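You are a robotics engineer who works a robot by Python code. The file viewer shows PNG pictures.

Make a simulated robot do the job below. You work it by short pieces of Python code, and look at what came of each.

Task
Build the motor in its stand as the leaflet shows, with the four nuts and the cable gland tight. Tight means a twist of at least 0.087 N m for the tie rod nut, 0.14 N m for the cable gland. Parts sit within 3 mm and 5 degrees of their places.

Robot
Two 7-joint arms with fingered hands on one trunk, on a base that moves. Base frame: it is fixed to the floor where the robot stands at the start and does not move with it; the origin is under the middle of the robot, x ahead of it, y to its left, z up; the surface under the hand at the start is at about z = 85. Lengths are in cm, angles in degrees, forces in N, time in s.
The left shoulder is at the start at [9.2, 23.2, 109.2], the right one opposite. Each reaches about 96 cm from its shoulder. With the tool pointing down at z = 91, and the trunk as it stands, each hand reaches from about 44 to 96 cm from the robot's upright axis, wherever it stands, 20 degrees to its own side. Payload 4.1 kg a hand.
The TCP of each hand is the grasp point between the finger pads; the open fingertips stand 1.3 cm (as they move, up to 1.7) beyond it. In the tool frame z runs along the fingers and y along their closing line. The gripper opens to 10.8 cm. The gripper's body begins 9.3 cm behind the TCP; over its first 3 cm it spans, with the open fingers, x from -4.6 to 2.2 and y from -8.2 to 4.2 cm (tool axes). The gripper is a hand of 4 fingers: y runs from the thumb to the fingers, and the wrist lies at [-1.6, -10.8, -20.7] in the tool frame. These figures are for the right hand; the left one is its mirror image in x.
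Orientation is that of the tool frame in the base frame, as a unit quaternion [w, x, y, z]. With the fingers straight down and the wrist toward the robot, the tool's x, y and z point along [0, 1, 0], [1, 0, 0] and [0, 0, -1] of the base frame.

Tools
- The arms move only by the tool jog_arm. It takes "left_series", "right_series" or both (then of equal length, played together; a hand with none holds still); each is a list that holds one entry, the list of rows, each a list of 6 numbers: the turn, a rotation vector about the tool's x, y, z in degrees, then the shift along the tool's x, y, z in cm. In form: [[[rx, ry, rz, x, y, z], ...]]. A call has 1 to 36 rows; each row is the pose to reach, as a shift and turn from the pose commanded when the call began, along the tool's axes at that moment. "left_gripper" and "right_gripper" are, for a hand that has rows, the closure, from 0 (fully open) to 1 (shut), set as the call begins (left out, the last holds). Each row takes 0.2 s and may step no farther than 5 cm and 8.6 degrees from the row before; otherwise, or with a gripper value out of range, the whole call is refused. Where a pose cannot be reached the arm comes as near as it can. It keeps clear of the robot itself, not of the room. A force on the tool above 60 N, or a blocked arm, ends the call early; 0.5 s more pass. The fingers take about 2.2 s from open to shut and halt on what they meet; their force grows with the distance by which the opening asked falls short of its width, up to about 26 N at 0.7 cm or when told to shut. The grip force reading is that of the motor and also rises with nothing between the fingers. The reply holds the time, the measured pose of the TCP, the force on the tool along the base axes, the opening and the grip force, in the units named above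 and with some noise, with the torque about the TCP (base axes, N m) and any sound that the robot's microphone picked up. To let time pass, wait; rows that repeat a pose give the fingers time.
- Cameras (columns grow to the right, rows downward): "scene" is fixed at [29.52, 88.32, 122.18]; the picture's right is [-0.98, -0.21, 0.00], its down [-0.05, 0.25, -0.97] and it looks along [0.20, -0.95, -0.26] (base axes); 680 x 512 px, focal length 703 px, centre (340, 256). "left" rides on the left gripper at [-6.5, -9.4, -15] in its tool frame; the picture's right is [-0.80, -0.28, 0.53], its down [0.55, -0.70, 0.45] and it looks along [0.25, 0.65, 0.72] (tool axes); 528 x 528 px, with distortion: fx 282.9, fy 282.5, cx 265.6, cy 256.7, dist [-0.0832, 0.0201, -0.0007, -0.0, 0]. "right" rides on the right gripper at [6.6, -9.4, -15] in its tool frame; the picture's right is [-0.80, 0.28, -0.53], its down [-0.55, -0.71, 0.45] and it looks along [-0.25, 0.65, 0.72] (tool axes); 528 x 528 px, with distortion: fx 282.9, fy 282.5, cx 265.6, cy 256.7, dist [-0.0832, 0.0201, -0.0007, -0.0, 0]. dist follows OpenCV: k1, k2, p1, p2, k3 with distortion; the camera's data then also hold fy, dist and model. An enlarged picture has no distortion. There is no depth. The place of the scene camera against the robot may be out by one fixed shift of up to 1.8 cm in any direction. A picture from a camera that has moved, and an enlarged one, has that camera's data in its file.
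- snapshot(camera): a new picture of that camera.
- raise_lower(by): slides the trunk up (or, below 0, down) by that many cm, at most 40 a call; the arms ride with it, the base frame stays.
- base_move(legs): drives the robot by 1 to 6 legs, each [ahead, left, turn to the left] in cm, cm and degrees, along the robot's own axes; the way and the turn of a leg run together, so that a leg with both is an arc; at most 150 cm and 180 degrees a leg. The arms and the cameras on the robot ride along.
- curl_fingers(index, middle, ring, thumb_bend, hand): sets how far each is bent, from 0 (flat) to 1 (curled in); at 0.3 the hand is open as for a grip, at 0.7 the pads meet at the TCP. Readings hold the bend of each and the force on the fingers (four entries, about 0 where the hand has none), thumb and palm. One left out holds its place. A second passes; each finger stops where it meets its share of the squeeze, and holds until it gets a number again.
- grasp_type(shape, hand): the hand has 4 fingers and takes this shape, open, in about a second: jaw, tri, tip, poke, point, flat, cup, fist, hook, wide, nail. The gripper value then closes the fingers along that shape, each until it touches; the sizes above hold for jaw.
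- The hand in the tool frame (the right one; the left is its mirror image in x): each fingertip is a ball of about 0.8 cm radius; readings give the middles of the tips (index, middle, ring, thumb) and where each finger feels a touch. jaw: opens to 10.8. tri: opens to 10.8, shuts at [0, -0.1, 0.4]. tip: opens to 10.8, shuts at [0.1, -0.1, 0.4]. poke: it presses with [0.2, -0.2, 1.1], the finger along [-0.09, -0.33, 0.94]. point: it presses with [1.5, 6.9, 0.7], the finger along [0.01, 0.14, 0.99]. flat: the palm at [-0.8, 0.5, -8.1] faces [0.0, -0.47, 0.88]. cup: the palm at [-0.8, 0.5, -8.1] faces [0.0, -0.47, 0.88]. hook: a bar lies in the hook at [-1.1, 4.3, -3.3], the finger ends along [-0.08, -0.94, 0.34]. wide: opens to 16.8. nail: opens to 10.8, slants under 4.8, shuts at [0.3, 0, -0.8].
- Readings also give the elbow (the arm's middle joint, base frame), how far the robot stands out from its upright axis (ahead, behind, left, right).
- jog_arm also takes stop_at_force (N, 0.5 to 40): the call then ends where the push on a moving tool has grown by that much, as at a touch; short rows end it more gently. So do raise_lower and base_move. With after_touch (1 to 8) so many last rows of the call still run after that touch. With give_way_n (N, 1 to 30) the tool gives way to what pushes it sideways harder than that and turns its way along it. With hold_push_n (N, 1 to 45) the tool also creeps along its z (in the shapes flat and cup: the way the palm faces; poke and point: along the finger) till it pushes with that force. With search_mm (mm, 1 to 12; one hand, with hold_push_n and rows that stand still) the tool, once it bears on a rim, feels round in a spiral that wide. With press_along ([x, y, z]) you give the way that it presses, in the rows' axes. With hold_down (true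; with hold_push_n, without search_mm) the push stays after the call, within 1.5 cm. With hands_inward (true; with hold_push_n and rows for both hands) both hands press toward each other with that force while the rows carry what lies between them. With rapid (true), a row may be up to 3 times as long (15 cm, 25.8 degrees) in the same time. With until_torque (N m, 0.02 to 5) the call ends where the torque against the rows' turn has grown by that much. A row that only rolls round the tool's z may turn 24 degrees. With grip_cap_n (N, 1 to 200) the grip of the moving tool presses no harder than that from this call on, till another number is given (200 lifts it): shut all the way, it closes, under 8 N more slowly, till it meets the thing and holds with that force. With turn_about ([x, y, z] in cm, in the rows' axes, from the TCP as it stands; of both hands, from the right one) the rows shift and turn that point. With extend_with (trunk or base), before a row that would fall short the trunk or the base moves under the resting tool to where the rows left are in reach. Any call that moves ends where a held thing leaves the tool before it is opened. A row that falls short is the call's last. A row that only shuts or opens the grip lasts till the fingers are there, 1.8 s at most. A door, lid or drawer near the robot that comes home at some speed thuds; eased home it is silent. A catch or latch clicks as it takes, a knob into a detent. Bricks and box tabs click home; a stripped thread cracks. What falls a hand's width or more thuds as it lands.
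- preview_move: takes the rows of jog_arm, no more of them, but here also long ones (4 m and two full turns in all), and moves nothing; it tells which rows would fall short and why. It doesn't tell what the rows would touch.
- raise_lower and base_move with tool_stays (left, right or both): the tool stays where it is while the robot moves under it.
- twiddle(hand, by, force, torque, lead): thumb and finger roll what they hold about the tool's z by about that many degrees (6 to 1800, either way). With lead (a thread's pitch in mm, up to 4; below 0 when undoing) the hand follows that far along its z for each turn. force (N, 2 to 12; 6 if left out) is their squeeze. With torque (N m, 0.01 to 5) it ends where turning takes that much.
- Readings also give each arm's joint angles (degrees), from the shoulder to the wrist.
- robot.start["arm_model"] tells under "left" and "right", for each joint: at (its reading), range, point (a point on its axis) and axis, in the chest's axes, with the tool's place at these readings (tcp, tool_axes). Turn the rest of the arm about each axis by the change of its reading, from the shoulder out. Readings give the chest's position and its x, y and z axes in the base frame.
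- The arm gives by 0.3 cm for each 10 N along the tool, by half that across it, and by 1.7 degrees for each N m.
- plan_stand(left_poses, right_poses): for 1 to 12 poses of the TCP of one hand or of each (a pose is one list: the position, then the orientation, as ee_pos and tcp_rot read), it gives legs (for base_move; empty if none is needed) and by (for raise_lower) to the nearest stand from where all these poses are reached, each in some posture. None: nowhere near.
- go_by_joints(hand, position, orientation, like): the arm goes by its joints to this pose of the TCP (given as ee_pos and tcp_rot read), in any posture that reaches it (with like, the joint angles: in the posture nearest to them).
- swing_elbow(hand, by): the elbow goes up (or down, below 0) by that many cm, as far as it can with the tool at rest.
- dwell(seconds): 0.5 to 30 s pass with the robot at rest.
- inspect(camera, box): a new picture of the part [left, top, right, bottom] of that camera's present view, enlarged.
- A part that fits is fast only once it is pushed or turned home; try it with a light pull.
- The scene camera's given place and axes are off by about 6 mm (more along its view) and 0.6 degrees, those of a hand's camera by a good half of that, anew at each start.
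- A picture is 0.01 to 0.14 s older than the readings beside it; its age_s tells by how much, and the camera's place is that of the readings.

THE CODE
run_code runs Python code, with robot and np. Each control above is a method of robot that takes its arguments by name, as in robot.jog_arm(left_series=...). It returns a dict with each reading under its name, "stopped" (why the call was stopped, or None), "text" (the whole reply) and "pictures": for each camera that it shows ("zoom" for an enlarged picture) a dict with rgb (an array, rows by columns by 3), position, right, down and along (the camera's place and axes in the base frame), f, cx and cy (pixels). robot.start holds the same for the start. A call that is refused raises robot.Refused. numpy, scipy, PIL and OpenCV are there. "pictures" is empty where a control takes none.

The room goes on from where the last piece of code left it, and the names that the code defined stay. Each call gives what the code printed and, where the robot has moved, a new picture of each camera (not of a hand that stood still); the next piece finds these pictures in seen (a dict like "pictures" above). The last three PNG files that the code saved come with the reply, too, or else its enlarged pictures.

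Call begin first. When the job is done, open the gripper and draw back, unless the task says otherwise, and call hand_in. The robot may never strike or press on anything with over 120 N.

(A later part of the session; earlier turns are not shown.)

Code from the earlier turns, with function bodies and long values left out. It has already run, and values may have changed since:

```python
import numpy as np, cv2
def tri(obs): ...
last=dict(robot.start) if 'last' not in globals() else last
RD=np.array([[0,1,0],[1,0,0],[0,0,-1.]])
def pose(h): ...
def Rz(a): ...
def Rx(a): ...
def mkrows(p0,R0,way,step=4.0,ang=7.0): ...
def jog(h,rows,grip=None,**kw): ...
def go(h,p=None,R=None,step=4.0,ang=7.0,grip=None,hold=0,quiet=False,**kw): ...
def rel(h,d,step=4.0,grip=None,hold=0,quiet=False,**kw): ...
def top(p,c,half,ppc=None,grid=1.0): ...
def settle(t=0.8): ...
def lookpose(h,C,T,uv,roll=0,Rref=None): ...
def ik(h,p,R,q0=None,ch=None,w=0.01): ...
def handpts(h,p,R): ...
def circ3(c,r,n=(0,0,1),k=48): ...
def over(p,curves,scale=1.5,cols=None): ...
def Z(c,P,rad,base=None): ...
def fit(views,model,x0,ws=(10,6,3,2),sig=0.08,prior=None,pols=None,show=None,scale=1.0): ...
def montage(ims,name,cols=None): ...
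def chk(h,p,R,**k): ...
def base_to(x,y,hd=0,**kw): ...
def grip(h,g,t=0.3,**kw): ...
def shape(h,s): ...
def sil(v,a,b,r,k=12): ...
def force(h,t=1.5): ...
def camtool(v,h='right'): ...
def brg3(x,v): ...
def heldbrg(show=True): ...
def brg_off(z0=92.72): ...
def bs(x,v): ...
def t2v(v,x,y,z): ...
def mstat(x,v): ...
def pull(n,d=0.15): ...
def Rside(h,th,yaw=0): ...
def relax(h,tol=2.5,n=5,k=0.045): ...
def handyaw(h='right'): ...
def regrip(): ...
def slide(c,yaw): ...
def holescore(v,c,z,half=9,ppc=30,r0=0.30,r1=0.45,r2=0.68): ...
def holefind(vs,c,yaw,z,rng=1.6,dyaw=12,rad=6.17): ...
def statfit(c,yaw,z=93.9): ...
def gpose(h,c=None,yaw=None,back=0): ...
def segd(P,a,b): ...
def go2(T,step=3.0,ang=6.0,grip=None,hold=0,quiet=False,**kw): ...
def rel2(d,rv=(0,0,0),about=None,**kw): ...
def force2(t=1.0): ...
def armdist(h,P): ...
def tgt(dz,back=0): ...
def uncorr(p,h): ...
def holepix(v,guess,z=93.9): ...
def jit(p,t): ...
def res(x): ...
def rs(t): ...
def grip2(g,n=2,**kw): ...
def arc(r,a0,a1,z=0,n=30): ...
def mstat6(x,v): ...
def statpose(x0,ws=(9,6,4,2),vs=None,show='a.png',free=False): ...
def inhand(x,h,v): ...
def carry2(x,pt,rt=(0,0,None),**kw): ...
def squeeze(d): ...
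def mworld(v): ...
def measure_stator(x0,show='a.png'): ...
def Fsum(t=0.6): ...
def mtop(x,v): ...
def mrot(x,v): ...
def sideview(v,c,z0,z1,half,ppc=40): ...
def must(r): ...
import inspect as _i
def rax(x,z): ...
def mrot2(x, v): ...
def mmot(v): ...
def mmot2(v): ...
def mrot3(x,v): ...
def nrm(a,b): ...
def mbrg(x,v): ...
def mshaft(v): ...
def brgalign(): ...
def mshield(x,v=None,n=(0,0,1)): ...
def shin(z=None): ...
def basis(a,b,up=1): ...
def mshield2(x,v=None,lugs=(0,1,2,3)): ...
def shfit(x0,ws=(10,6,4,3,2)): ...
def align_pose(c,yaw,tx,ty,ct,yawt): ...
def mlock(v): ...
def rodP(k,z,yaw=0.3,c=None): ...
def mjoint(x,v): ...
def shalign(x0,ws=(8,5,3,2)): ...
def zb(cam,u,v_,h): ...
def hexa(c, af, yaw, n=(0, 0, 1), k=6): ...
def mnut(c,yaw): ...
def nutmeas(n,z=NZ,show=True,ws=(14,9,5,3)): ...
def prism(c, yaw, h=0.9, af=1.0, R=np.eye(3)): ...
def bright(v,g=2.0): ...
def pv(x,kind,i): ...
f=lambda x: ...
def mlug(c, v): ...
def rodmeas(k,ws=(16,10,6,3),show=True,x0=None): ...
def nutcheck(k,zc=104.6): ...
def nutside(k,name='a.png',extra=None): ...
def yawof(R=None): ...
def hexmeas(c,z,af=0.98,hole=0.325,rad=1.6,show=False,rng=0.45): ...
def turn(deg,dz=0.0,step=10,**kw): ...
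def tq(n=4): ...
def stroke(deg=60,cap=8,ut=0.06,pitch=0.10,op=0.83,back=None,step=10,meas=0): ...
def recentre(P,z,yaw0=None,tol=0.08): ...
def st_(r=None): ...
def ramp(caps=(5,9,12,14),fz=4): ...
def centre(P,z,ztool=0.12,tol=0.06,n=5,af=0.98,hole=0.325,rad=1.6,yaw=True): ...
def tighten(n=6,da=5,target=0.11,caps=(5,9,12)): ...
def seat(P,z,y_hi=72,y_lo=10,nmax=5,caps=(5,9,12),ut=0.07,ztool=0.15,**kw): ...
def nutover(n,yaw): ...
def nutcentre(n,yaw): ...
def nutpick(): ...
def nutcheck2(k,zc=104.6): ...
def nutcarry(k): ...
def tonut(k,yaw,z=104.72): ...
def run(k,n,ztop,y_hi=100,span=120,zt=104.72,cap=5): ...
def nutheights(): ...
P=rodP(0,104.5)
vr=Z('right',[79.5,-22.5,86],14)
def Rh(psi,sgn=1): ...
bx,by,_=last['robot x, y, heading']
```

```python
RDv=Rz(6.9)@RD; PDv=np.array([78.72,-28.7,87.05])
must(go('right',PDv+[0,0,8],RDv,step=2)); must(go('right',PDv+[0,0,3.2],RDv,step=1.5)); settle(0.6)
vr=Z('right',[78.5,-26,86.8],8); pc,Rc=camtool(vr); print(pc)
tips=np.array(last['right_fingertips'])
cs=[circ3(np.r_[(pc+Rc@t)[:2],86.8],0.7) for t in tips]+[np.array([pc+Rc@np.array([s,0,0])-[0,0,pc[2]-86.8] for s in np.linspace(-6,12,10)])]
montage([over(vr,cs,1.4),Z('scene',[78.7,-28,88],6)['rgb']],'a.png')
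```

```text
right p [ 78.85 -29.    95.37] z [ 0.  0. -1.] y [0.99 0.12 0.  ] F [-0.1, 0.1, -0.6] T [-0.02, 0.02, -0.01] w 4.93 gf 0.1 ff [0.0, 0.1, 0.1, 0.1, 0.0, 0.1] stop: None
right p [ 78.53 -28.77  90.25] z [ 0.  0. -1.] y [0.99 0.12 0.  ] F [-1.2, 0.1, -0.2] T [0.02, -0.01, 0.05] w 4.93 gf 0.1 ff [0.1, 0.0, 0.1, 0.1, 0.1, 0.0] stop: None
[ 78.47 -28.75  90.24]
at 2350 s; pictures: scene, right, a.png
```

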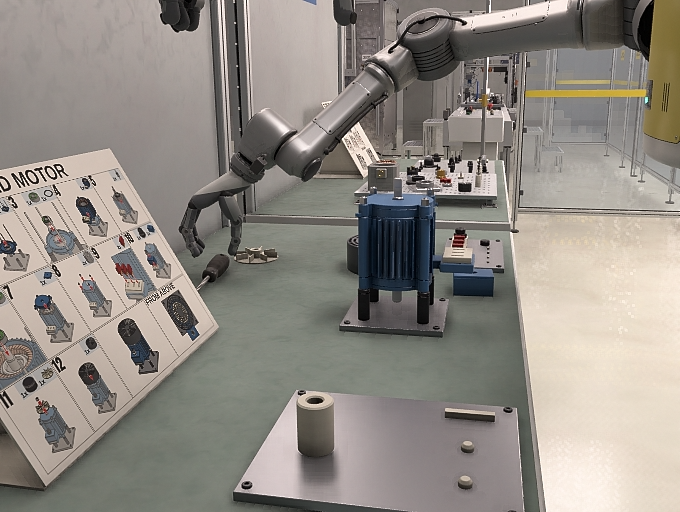

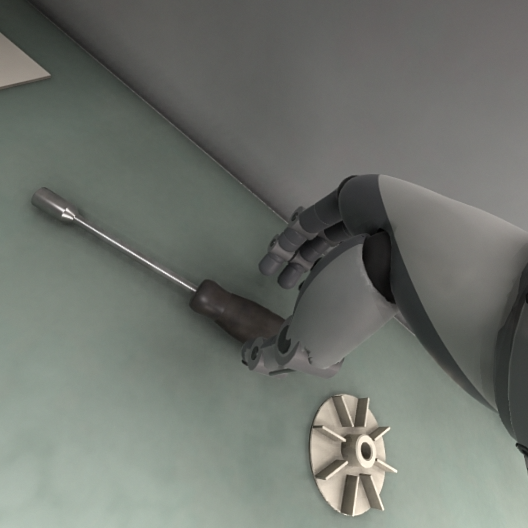

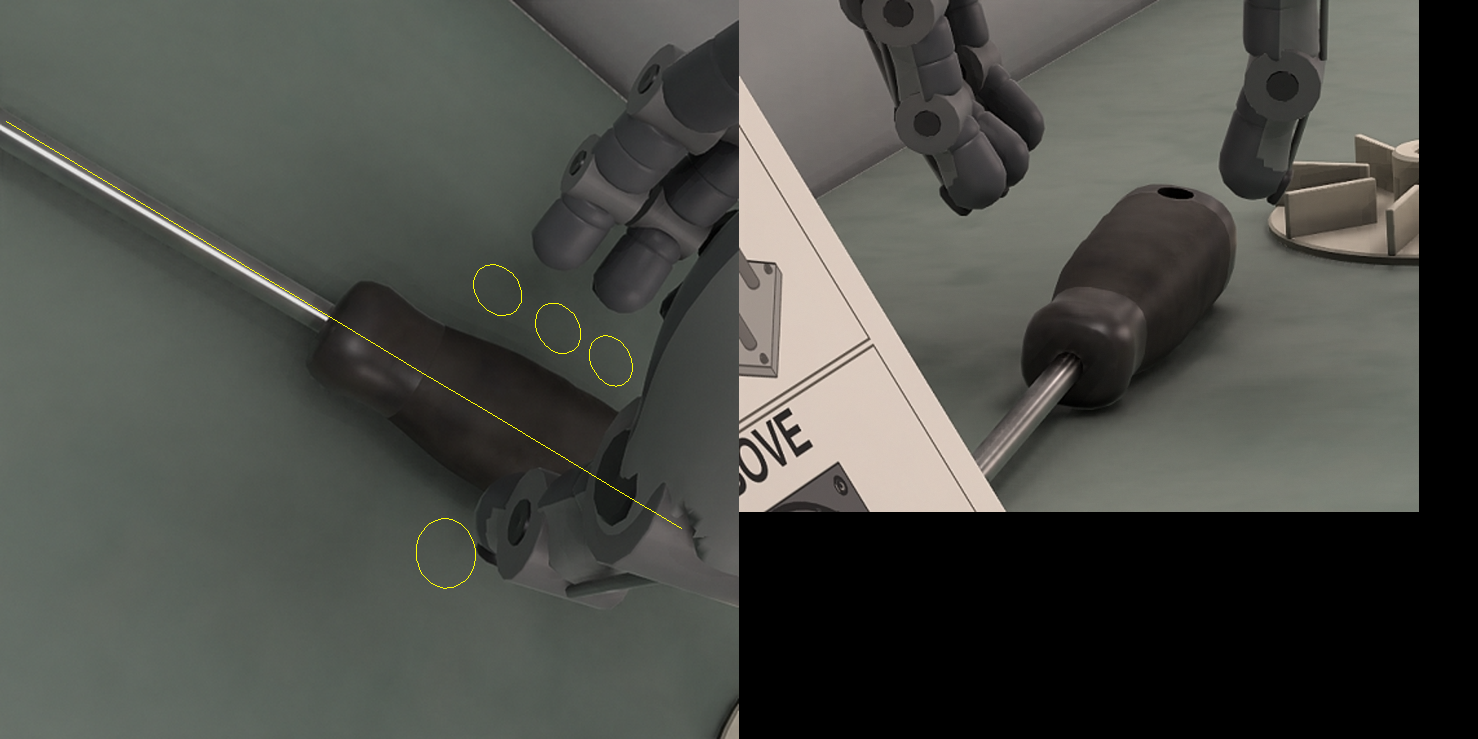

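```python
d=RDv@np.array([-0.6,0,0]); r=rel('right',[d[0],d[1],-3.25],step=0.4,stop_at_force=3); settle(0.5)
for cap in (6,12,18):
    r=jog('right',[[0]*6]*(9 if cap==6 else 4),grip=1.0,grip_cap_n=cap); print(cap,r['right_mean force'],r['right_gripper_width'],r['right_finger forces'],r['right_touch'],r['right_fingertips'])
PDhome,RDhome=pose('right'); print(PDhome)
must(rel('right',[0,0,3],step=0.4)); force('right',1.0)
p=pose('right')[0]
montage([Z('right',p+[-0.8,6,-0.3],12)['rgb'],Z('scene',p+[0,3,0],7)['rgb']],'a.png')
```

```text
right p [ 78.61 -29.23  86.81] z [-0.  0. -1.] y [0.99 0.13 0.  ] F [0.5, 0.0, -0.5] T [0.04, 0.0, 0.01] w 4.93 gf 0.1 ff [0.1, 0.0, 0.0, 0.1, 0.1, 0.1] stop: None
6 [-0.05, -0.18, 0.14] 2.88 [2.6, 1.4, 0.8, 0.1, 5.2, 0.1] [[0.81, 1.41, 0.53], [-1.01, 1.53, 0.52], [-2.75, 1.37, 0.11], [-0.16, -1.63, 0.21]] [[0.95, 2.04, 0.43], [-0.93, 2.27, 0.4], [-2.66, 2.14, -0.06], [-0.11, -2.4, 0.37]]
12 [0.05, -0.18, 0.15] 2.78 [6.4, 4.0, 1.3, 0.0, 11.5, 0.0] [[0.79, 1.44, 0.51], [-0.91, 1.5, 0.53], [-2.7, 1.38, 0.07], [-0.2, -1.69, 0.17]] [[0.95, 1.87, 0.5], [-1.05, 2.05, 0.39], [-2.68, 2.08, 0.05], [-0.11, -2.4, 0.37]]
18 [0.25, 0.09, 0.21] 2.53 [8.9, 5.9, 1.6, 0.1, 16.1, 0.1] [[0.77, 1.47, 0.55], [-0.93, 1.5, 0.51], [-2.72, 1.45, 0.06], [-0.22, -1.67, 0.18]] [[0.76, 1.89, 0.47], [-1.05, 2.05, 0.39], [-2.68, 2.08, 0.05], [-0.11, -2.23, 0.32]]
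[ 78.59 -29.22  86.8 ]
right p [ 78.73 -29.21  89.86] z [ 0. -0. -1.] y [0.99 0.13 0.  ] F [0.1, 1.0, -0.9] T [-0.07, 0.02, -0.01] w 2.58 gf 17.7 ff [8.5, 6.1, 2.5, 0.0, 17.4, 0.0] stop: None
right p [ 78.72 -29.2   89.83] Fmean [0.9, 0.3, -0.7] T [-0.08, -0.01, 0.0] ff [8.4, 6.1, 2.4, 0.1, 17.2, 0.1] w 2.57
at 2361 s; pictures: scene, right, a.png
```

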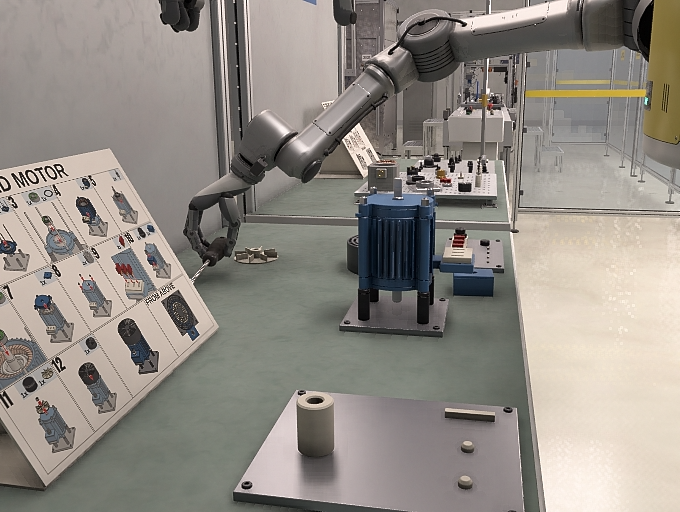

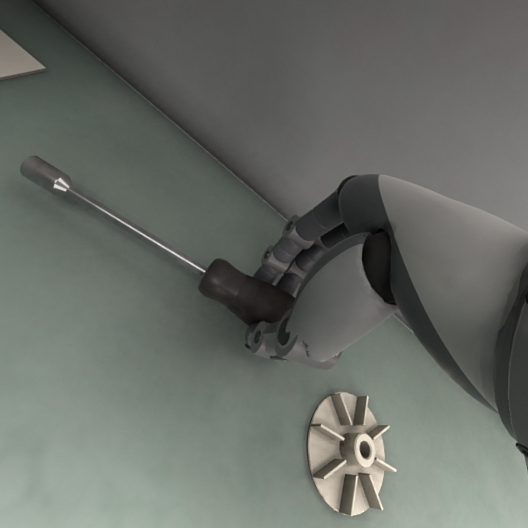

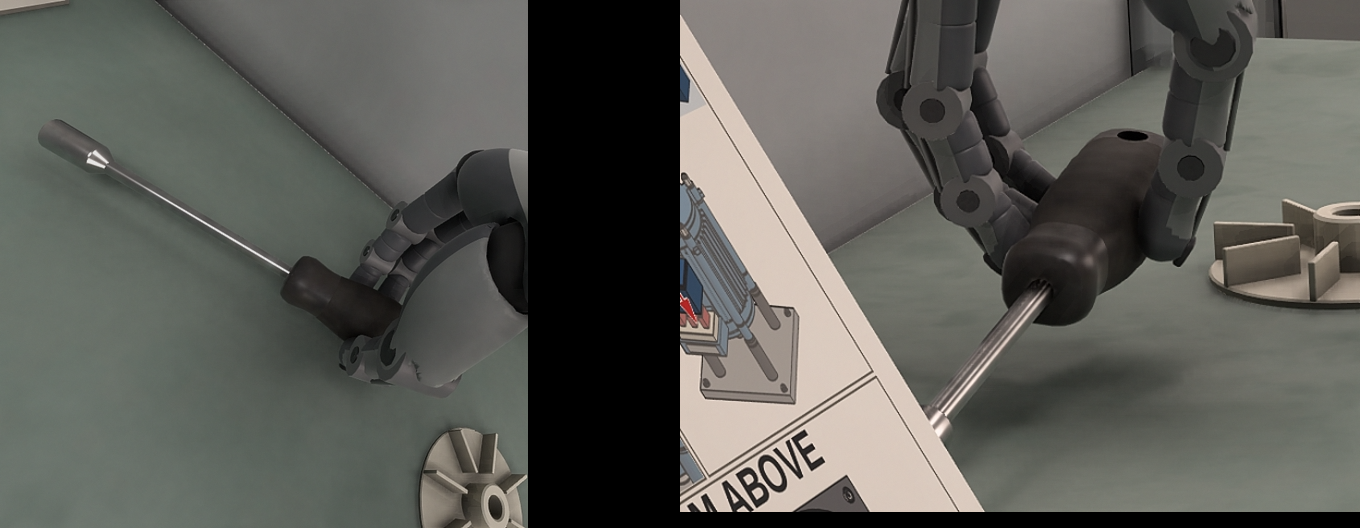

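```python
must(go('right',[74,-30,110],RDv,step=2.5))
pt=np.array([62,-28,128.]); Rt=Rh(20)
p,R=pose('right'); rows=mkrows('right',pt,Rt,2.0,6.0) if False else None
print(chk('right',pt,Rt))
must(go('right',[68,-29,120],Rz(6.9)@Rx(-45)@RD,step=2,ang=6))
must(go('right',pt,Rt,step=2,ang=6)); force('right',0.6)
base_to(-25,-10,0); force('right',0.6)
```

```text
right p [ 73.67 -29.92 109.95] z [ 0. -0. -1.] y [0.99 0.12 0.  ] F [0.3, 0.2, -0.8] T [-0.06, 0.0, 0.01] w 2.57 gf 18.3 ff [8.4, 6.0, 2.5, 0.0, 16.9, 0.0] stop: None
chk [ 62. -28. 128.] q [ 100.   78. -104.  106. -114.  -24.  128.] e0.00 m38 minz 121.4 elbow [ 25. -67. 143.]
True
right p [ 67.88 -29.09 120.12] z [ 0.08 -0.7  -0.71] y [0.99 0.12 0.  ] F [-0.2, -0.2, -0.6] T [-0.04, 0.0, -0.01] w 2.59 gf 17.5 ff [8.6, 6.2, 2.3, 0.1, 17.4, 0.0] stop: None
right p [ 62.26 -28.04 128.15] z [0.94 0.34 0.  ] y [-0.34  0.94 -0.  ] F [0.8, -0.3, -0.1] T [-0.05, 0.03, -0.02] w 2.58 gf 17.9 ff [8.6, 5.8, 1.6, 0.0, 15.9, 0.0] stop: None
right p [ 62.25 -28.05 128.14] Fmean [-0.7, 1.0, -1.8] T [0.03, 0.01, 0.01] ff [8.6, 5.9, 1.5, 0.0, 16.0, 0.0] w 2.58
base [-24.47, -9.86, -0.1] None
right p [ 42.9  -24.   127.99] Fmean [-0.2, 0.2, -0.5] T [-0.02, 0.01, -0.01] ff [8.4, 6.3, 1.5, 0.1, 16.2, 0.0] w 2.58
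at 2374 s; pictures: scene, right, left
```

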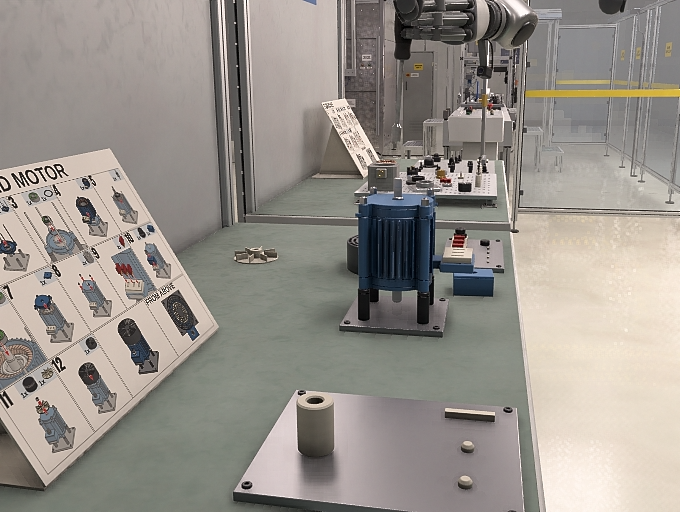

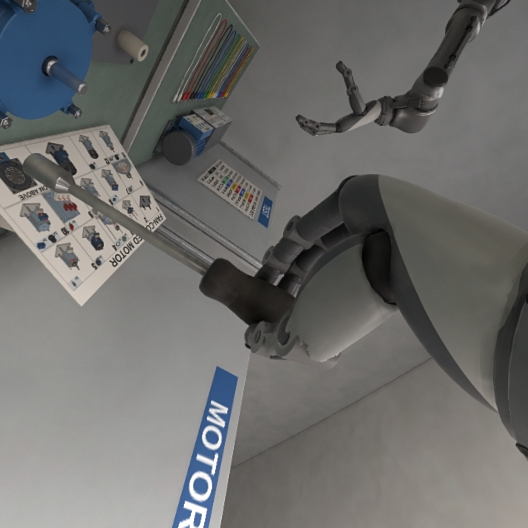

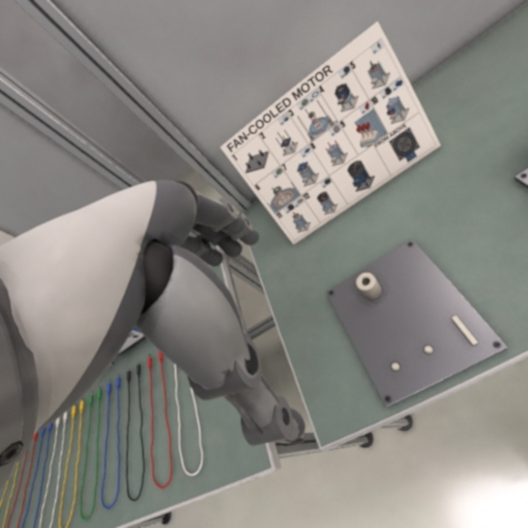

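```python
must(go('right',[42,-16,126],Rz(7.6)@Rx(-45)@RD,step=2,ang=7,quiet=True))
must(go('right',[41,-6,121.5],Rz(7.2)@RD,step=2,ang=7)); settle(0.5)
p,R=pose('right'); tip=p+R@np.array([17.5,0,0.2])
vs=Z('scene',tip,1.6); vs2=Z('scene',tip,5); vr=Z('right',p+R@np.array([11,0,0.2]),8)
montage([vs['rgb'],vs2['rgb'],vr['rgb']],'a.png'); VS,VR=vs,vr; print(tip)
must(go('right',[42,-16,126],Rz(7.6)@Rx(-45)@RD,step=2,ang=7,quiet=True))
must(go('right',[38,-9,126],Rh(20),step=2,ang=7))
```

```text
right p [ 40.9   -5.91 121.44] z [-0. -0. -1.] y [ 0.99  0.13 -0.  ] F [0.0, 0.2, -0.7] T [-0.08, -0.02, 0.0] w 2.6 gf 18.0 ff [7.2, 5.1, 2.6, 0.0, 15.1, 0.0] stop: None
[ 38.63  11.42 121.26]
right p [ 37.88  -9.03 125.79] z [0.94 0.34 0.  ] y [-0.34  0.94  0.  ] F [-0.1, 0.4, -1.8] T [0.01, 0.01, 0.0] w 2.55 gf 18.6 ff [8.2, 5.2, 2.0, 0.1, 15.0, 0.1] stop: None
at 2387 s; pictures: scene, right, a.png
```

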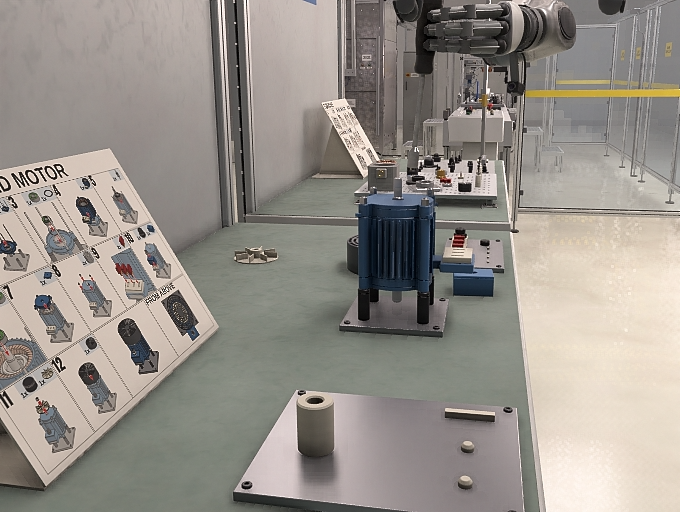

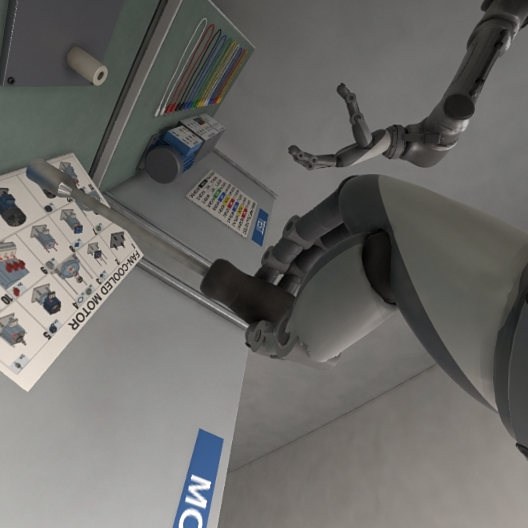

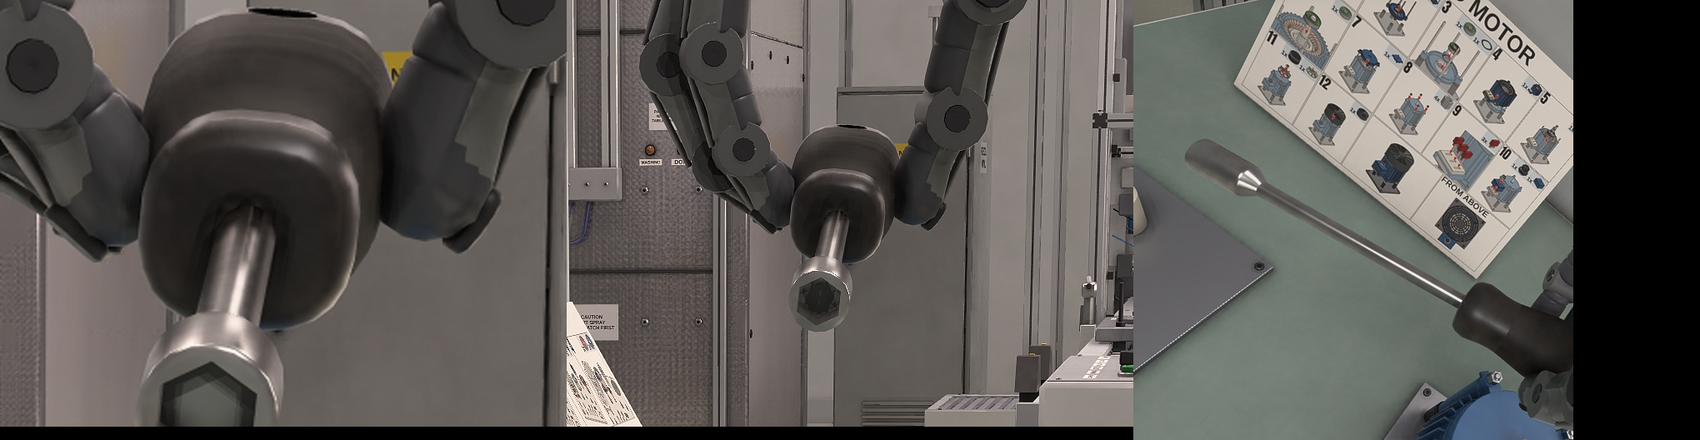

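```python
def mdrv(x,v):
    n=nrm(x[3],x[4]); t=np.array(x[:3]); A=lambda s:t+n*s
    d=np.array(v['position'])-t; a=np.degrees(np.arctan2(d[1],d[0]))
    c=sil(v,A(0.2),A(1.9),0.75,8)+sil(v,A(3.3),A(7.5),0.31,10)+sil(v,A(7.5),A(12),0.31,10)
    e1=np.cross([0,1,0],n); e1/=np.linalg.norm(e1); e2=np.cross(n,e1)
    c.append(np.array([t+0.74*(e1*np.cos(b)+e2*np.sin(b)) for b in np.radians(np.linspace(a-60,a+60,14))]))
    return c
p,R=pose('right'); tip=p+R@np.array([17.4,0.2,1.6]); n0=-(R@np.array([17.4,0.3,1.5])); n0/=n0[2]
x0=np.r_[tip,np.degrees(np.arctan(n0[:2]))]; print(x0)
vs=Z('scene',tip+[0,0,6],7.5); vr=Z('right',tip+[0,0,6],7.5)
montage([over(vs,mdrv(x0,vs),1.3),over(vr,mdrv(x0,vr),1.3)],'a.png')
```

```text
[ 39.38  -8.26 108.4   -4.52  -2.73]
at 2387 s; pictures: a.png
```

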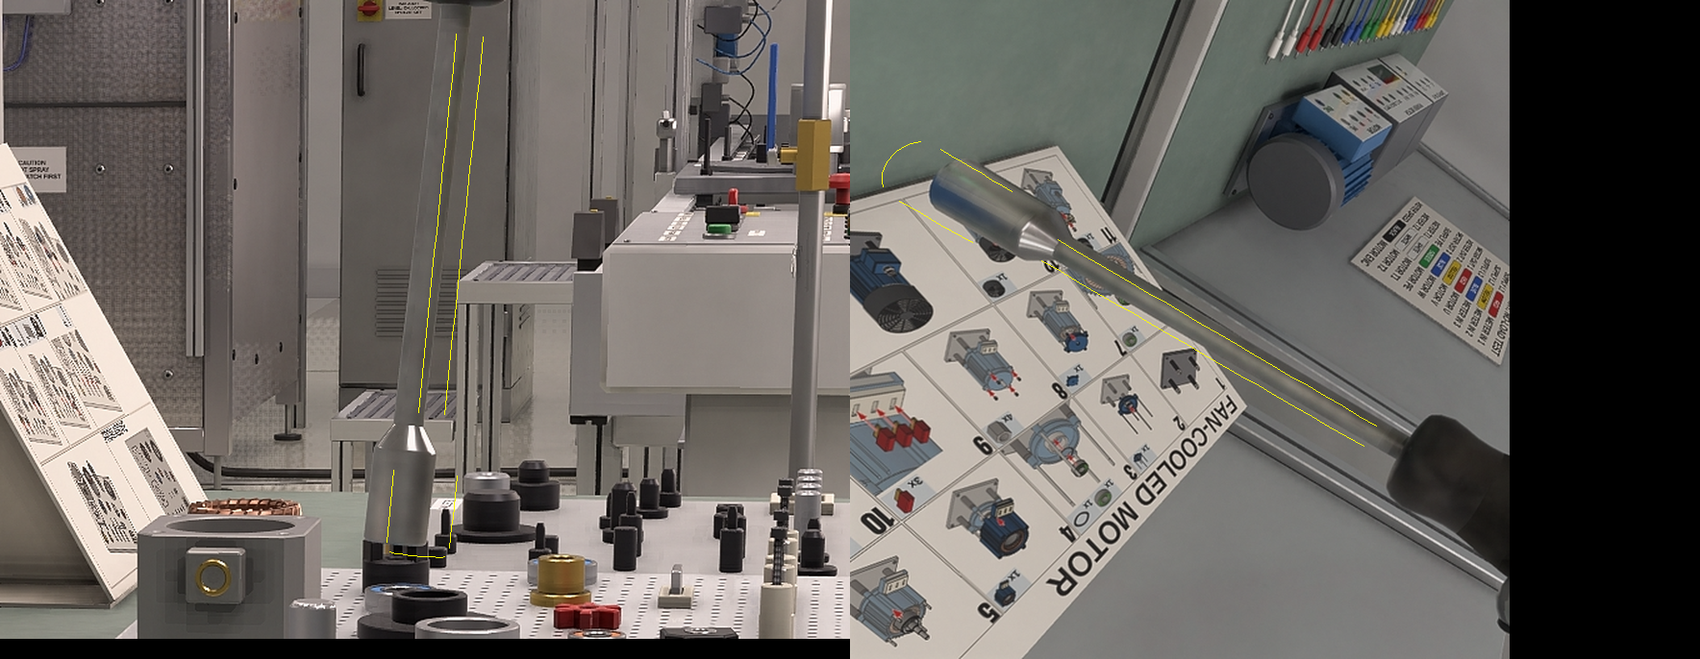

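```python
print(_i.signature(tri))
def ray(v,uv):
    d=np.array(v['along'])+np.array(v['right'])*(uv[0]-v['cx'])/v['f']+np.array(v['down'])*(uv[1]-v['cy'])/v['f']; return np.array(v['position']),d/np.linalg.norm(d)
def tri2(obs):
    A=np.zeros((3,3));b=np.zeros(3)
    for v,uv in obs:
        o,d=ray(v,uv); M=np.eye(3)-np.outer(d,d); A+=M; b+=M@o
    P=np.linalg.solve(A,b); return P,[np.linalg.norm(np.cross(P-ray(v,uv)[0],ray(v,uv)[1])) for v,uv in obs]
T,e=tri2([(vs,(315.2,434.4)),(vr,(76.8,150.4))]); H,e2=tri2([(vs,(364.8,9.6)),(vr,(440,360))]); print(T,e,H,e2)
n0=(H-T)/(H-T)[2]; x0=np.r_[T,np.degrees(np.arctan(n0[:2]))]; print(x0)
x=fit([vs,vr],mdrv,x0,ws=(5,3,2),sig=0.03,show='b.png'); print(x,fit.shifts)
pc,Rc=camtool(vr); DT=Rc.T@(x[:3]-pc); DN=Rc.T@nrm(x[3],x[4]); print(DT,DN)
```

```text
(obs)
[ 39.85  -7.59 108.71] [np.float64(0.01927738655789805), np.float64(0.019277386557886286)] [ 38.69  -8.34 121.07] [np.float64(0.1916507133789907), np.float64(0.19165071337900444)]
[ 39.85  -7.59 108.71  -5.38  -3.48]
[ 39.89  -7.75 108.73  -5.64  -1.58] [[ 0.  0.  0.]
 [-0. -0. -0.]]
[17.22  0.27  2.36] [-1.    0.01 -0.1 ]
at 2387 s; pictures: b.png
```

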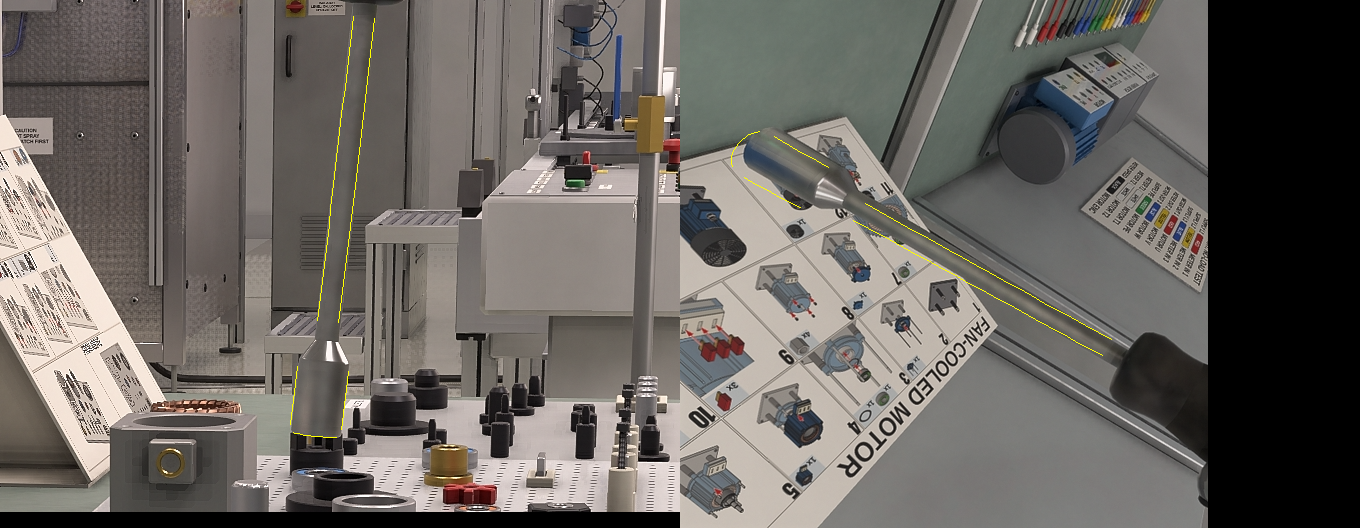

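```python
def plane(v,uv1,uv2):
    o,d1=ray(v,uv1); _,d2=ray(v,uv2); n=np.cross(d1,d2); return n/np.linalg.norm(n)
n1=plane(vs,(319,436),(364,16)); n2=plane(vr,(76.8,150.4),(440,360)); a=np.cross(n1,n2); a/=a[2]; print(np.degrees(np.arctan(a[:2])))
DT=Rc.T@(T-pc); DN=Rc.T@(a/np.linalg.norm(a)); print(DT,DN)
from scipy.spatial.transform import Rotation as Ro
def Rd(psi):
    R=Rh(psi); n=R@DN; ax=np.cross(n,[0,0,1]); return Ro.from_rotvec(ax/np.linalg.norm(ax)*np.arcsin(np.linalg.norm(ax))).as_matrix()@R
def drvgo(tip,psi,**kw):
    R=Rd(psi); return go('right',np.array(tip)-R@DT,R,**kw)
must(drvgo([39,-11.5,108.5],10,step=1.5,ang=4)); must(drvgo([39,-11.5,105.3],10,step=0.8,stop_at_force=2)); settle(0.6)
def drvfit(x0=None,ws=(6,4,3,2)):
    p,R=pose('right'); tip=p+R@DT; n=R@DN
    vs=Z('scene',tip+[0,0,5.5],7.5); vr=Z('right',tip+[0,0,5],7.5); pc,Rc=camtool(vr)
    if x0 is None: x0=np.r_[pc+Rc@DT,np.degrees(np.arctan((Rc@DN)[:2]))]
    x=fit([vs,vr],mdrv,x0,ws=ws,sig=0.1,show='b.png'); print('tip',x,'shifts',fit.shifts.ravel())
    dt=Rc.T@(x[:3]-pc-fit.shifts[1]); dn=Rc.T@nrm(x[3],x[4]); print('in tool',dt,np.round(dn,4)); return x,dt,dn
x,dt,dn=drvfit()
```

```text
[-4.89 -2.83]
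[17.24  0.44  2.38] [-1.   -0.02 -0.09]
right p [ 38.15 -11.67 126.  ] z [ 0.98  0.17 -0.09] y [-0.18  0.98 -0.02] F [-0.2, 0.8, -1.4] T [-0.01, 0.01, 0.04] w 2.55 gf 17.9 ff [8.0, 5.0, 2.0, 0.1, 15.0, 0.0] stop: None
right p [ 38.35 -11.83 122.62] z [ 0.98  0.17 -0.1 ] y [-0.18  0.98 -0.01] F [0.5, 0.2, -1.2] T [-0.03, -0.01, 0.01] w 2.55 gf 17.5 ff [8.0, 5.1, 1.9, 0.1, 15.0, 0.1] stop: None
tip [ 38.83 -10.99 105.29   0.03  -1.46] shifts [-0.01  0.   -0.    0.01 -0.    0.  ]
in tool [17.19  0.67  2.43] [-0.99 -0.04 -0.1 ]
at 2391 s; pictures: scene, right, b.png
```

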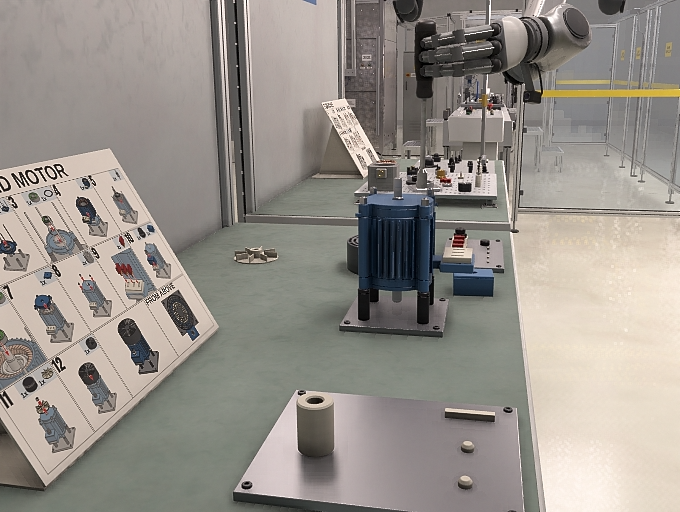

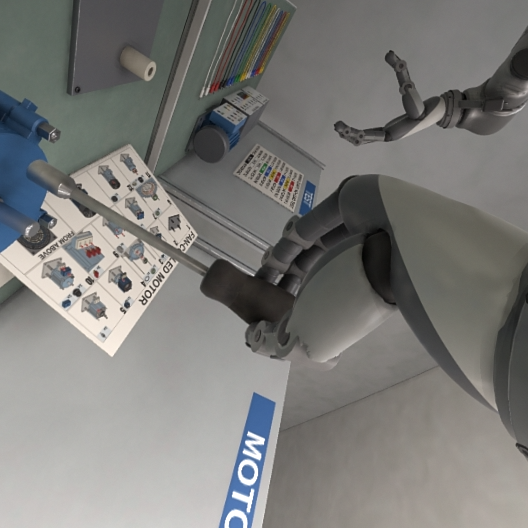

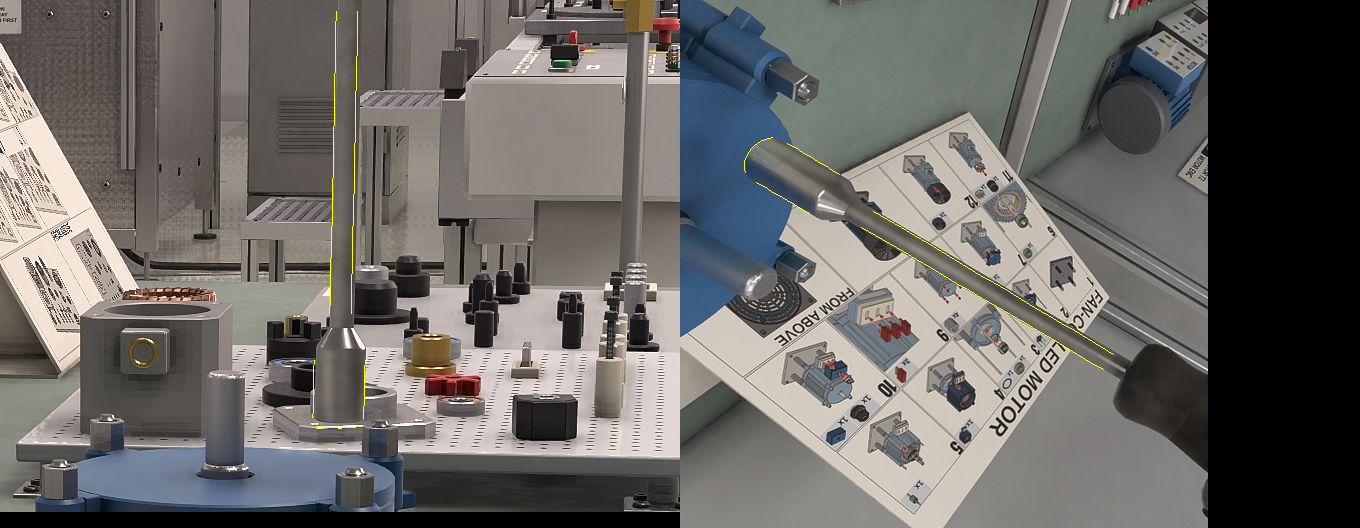

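```python
DT,DN=dt,dn
must(drvgo([39,-11.5,109],10,step=1,ang=2)); base_to(-31,-8,0)
shape('left','fist')
Tg=np.array([42.4,-12.7,105]); Rl=pose('left')[1]
for C in ([10,3,106],[8,-2,106],[6,0,110],[12,6,104]):
    for roll in (-60,-30,0,30,60):
        p,R=lookpose('left',np.array(C,float),Tg,(380,264),roll,Rref=Rl)
        hp=np.array(handpts('left',p,R)) if True else None
        print(C,roll,'hand x<=%.0f y %.0f..%.0f z %.0f..%.0f'%(hp[:,0].max(),hp[:,1].min(),hp[:,1].max(),hp[:,2].min(),hp[:,2].max()),end=' '); chk('left',p,R)
```

```text
right p [ 38.43 -11.69 126.3 ] z [ 0.98  0.17 -0.1 ] y [-0.17  0.98 -0.03] F [0.4, -0.3, -0.3] T [-0.02, 0.02, -0.01] w 2.59 gf 18.0 ff [7.7, 5.1, 1.8, 0.1, 14.4, 0.0] stop: None
base [-31.43, -8.37, -0.1] None
[10, 3, 106] -60 hand x<=34 y -7..9 z 95..106 chk [26.56 -2.09 98.44] q [ -6.   6. -29. 112. -30. -21. 109.] e0.00 m29 minz 94.7 elbow [-25.  19.  90.]
[10, 3, 106] -30 hand x<=35 y -3..11 z 96..106 chk [ 28.01   0.76 100.71] q [ -1.  15. -29. 113. -37. -20.  96.] e0.00 m31 minz 96.4 elbow [-22.  24.  91.]
[10, 3, 106] 0 hand x<=35 y 1..13 z 98..110 chk [ 28.81   2.17 104.27] q [  6.  27. -34. 116. -46. -24.  86.] e0.00 m28 minz 98.0 elbow [-17.  32.  94.]
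[10, 3, 106] 30 hand x<=34 y -1..12 z 102..116 chk [ 28.74   1.79 108.16] q [ 20.  43. -49. 121. -51. -36.  78.] e0.00 m23 minz 101.6 elbow [ -9.  40. 102.]
[10, 3, 106] 60 hand x<=31 y -6..10 z 106..120 chk [ 27.83  -0.29 111.35] q [ 31.  48. -60. 126. -47. -45.  50.] e0.00 m18 minz 106.0 elbow [ -4.  41. 106.]
[8, -2, 106] -60 hand x<=32 y -9..4 z 96..106 chk [25.33 -3.96 98.71] q [ -8.   1. -31. 109. -58. -24. 126.] e0.00 m24 minz 95.7 elbow [-27.  15.  90.]
[8, -2, 106] -30 hand x<=32 y -5..8 z 96..107 chk [ 26.28  -1.15 101.25] q [ -1.  13. -35. 114. -59. -31. 107.] e0.00 m30 minz 96.5 elbow [-22.  23.  91.]
[8, -2, 106] 0 hand x<=32 y -2..8 z 98..111 chk [ 26.76   0.06 104.95] q [  7.  24. -41. 119. -55. -39.  84.] e0.00 m25 minz 98.5 elbow [-17.  30.  93.]
[8, -2, 106] 30 hand x<=31 y -4..6 z 102..117 chk [ 26.65  -0.66 108.79] q [ 16.  31. -49. 124. -50. -48.  56.] e0.00 m20 minz 102.4 elbow [-11.  33.  96.]
[8, -2, 106] 60 hand x<=29 y -9..4 z 106..120 chk [ 25.97  -3.12 111.76] q [ 23.  29. -55. 128. -44. -54.  21.] e0.00 m16 minz 106.0 elbow [-7. 31. 97.]
[6, 0, 110] -60 hand x<=29 y -8..6 z 97..110 chk [ 22.4   -2.46 100.92] q [ -7.   9. -37. 122. -42. -40. 114.] e0.00 m22 minz 97.4 elbow [-26.  20.  90.]
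[6, 0, 110] -30 hand x<=30 y -3..9 z 99..110 chk [ 23.7    0.31 103.37] q [  4.  26. -43. 125. -45. -47. 104.] e0.00 m19 minz 99.0 elbow [-19.  31.  93.]
[6, 0, 110] 0 hand x<=31 y -0..10 z 101..113 chk [ 24.6    1.47 107.  ] q [ 13.  35. -48. 129. -42. -53.  82.] e0.00 m15 minz 100.9 elbow [-13.  36.  97.]
[6, 0, 110] 30 hand x<=30 y -2..9 z 105..118 chk [ 24.87   0.73 110.83] q [ 25.  41. -56. 134. -39. -60.  58.] e0.00 m10 minz 104.7 elbow [ -6.  38. 102.]
[6, 0, 110] 60 hand x<=28 y -8..6 z 109..122 chk [ 24.43  -1.73 113.84] q [ 31.  38. -60. 137. -33. -65.  24.] e0.00 m7 minz 109.4 elbow [ -3.  35. 103.]
[12, 6, 104] -60 hand x<=35 y -6..11 z 93..104 chk [28.11 -1.25 97.27] q [ -3.   9. -26. 109. -11. -13.  98.] e0.00 m32 minz 93.3 elbow [-23.  20.  90.]
[12, 6, 104] -30 hand x<=37 y -2..14 z 95..104 chk [29.79  1.59 99.37] q [  0.  15. -25. 108. -22.  -9.  86.] e0.00 m36 minz 95.2 elbow [-21.  24.  91.]
[12, 6, 104] 0 hand x<=37 y 2..16 z 97..109 chk [ 30.66   3.19 102.84] q [  4.  22. -26. 109. -38.  -8.  80.] e0.00 m35 minz 96.5 elbow [-18.  29.  93.]
[12, 6, 104] 30 hand x<=35 y 0..16 z 100..114 chk [ 30.48   3.1  106.75] q [ 10.  33. -31. 113. -53. -12.  75.] e0.00 m31 minz 100.0 elbow [-14.  35.  96.]
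[12, 6, 104] 60 hand x<=32 y -4..14 z 104..119 chk [ 29.3    1.36 110.05] q [ 21.  45. -46. 118. -58. -23.  61.] e0.00 m26 minz 104.0 elbow [ -9.  41. 103.]
at 2396 s; pictures: scene, right, left
```

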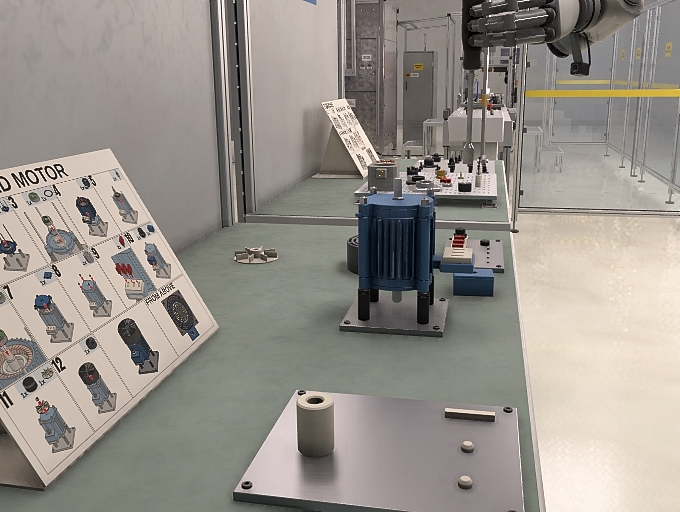

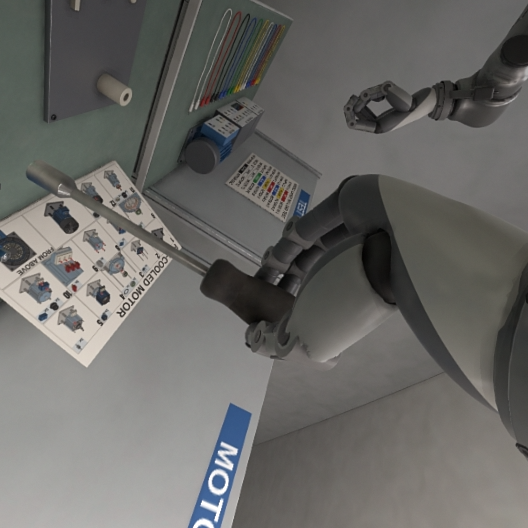

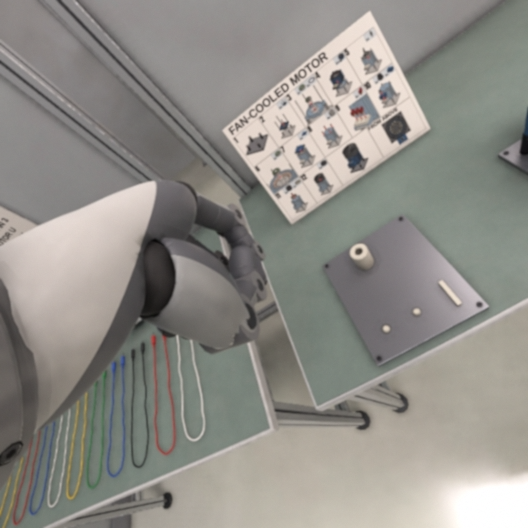

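```python
must(drvgo([40,-12,110],30,step=1.5,ang=5))
pL,RL=lookpose('left',np.array([8.,-1,108]),Tg,(380,264),0,Rref=Rl)
LPARK=pose('left')
must(go('left',pL+[-2,14,6],RL,step=3,ang=7)); must(go('left',pL,RL,step=2,ang=7)); settle(0.6)
P=rodP(1,104.25); must(drvgo([P[0],P[1],105.0],57,step=1.0,ang=5,stop_at_force=3)); settle(0.6)
def twoside(P,z0=102.5,z1=108.5,half=2.0,ppc=110,name='a.png'):
    c=[P[0],P[1],(z0+z1)/2]; rad=max(half,(z1-z0)/2)*1.15
    vs=Z('scene',c,rad); vl=Z('left',c,rad)
    montage([sideview(vs,P,z0,z1,half,ppc),sideview(vl,P,z0,z1,half,ppc)],name); return vs,vl
vs,vl=twoside(P)
```

```text
right p [ 39.48 -12.55 127.44] z [ 0.86  0.5  -0.1 ] y [-0.5   0.86 -0.04] F [-0.3, -0.1, -1.0] T [0.01, -0.01, 0.0] w 2.59 gf 18.2 ff [7.6, 5.0, 2.2, 0.0, 14.8, 0.0] stop: None
left p [ 24.94  14.45 111.83] z [ 0.77 -0.33 -0.55] y [0.59 0.05 0.8 ] F [0.3, -0.2, 0.5] T [0.01, -0.05, -0.04] w 0.0 gf 0.2 ff [0.1, 0.1, 0.0, 0.0, 0.0, 0.0] stop: None
left p [ 26.58   0.8  105.73] z [ 0.77 -0.33 -0.55] y [0.59 0.05 0.8 ] F [-0.9, 1.0, -0.5] T [0.01, 0.03, 0.0] w 0.0 gf 0.0 ff [0.0, 0.0, 0.1, 0.0, 0.0, 0.0] stop: None
right p [ 37.84  -8.68 122.13] z [ 0.55  0.83 -0.1 ] y [-0.84  0.55 -0.04] F [0.3, -1.0, -1.2] T [-0.04, 0.0, 0.0] w 2.55 gf 18.0 ff [7.7, 4.7, 2.6, 0.1, 15.1, 0.0] stop: None
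at 2407 s; pictures: scene, right, left, a.png
```

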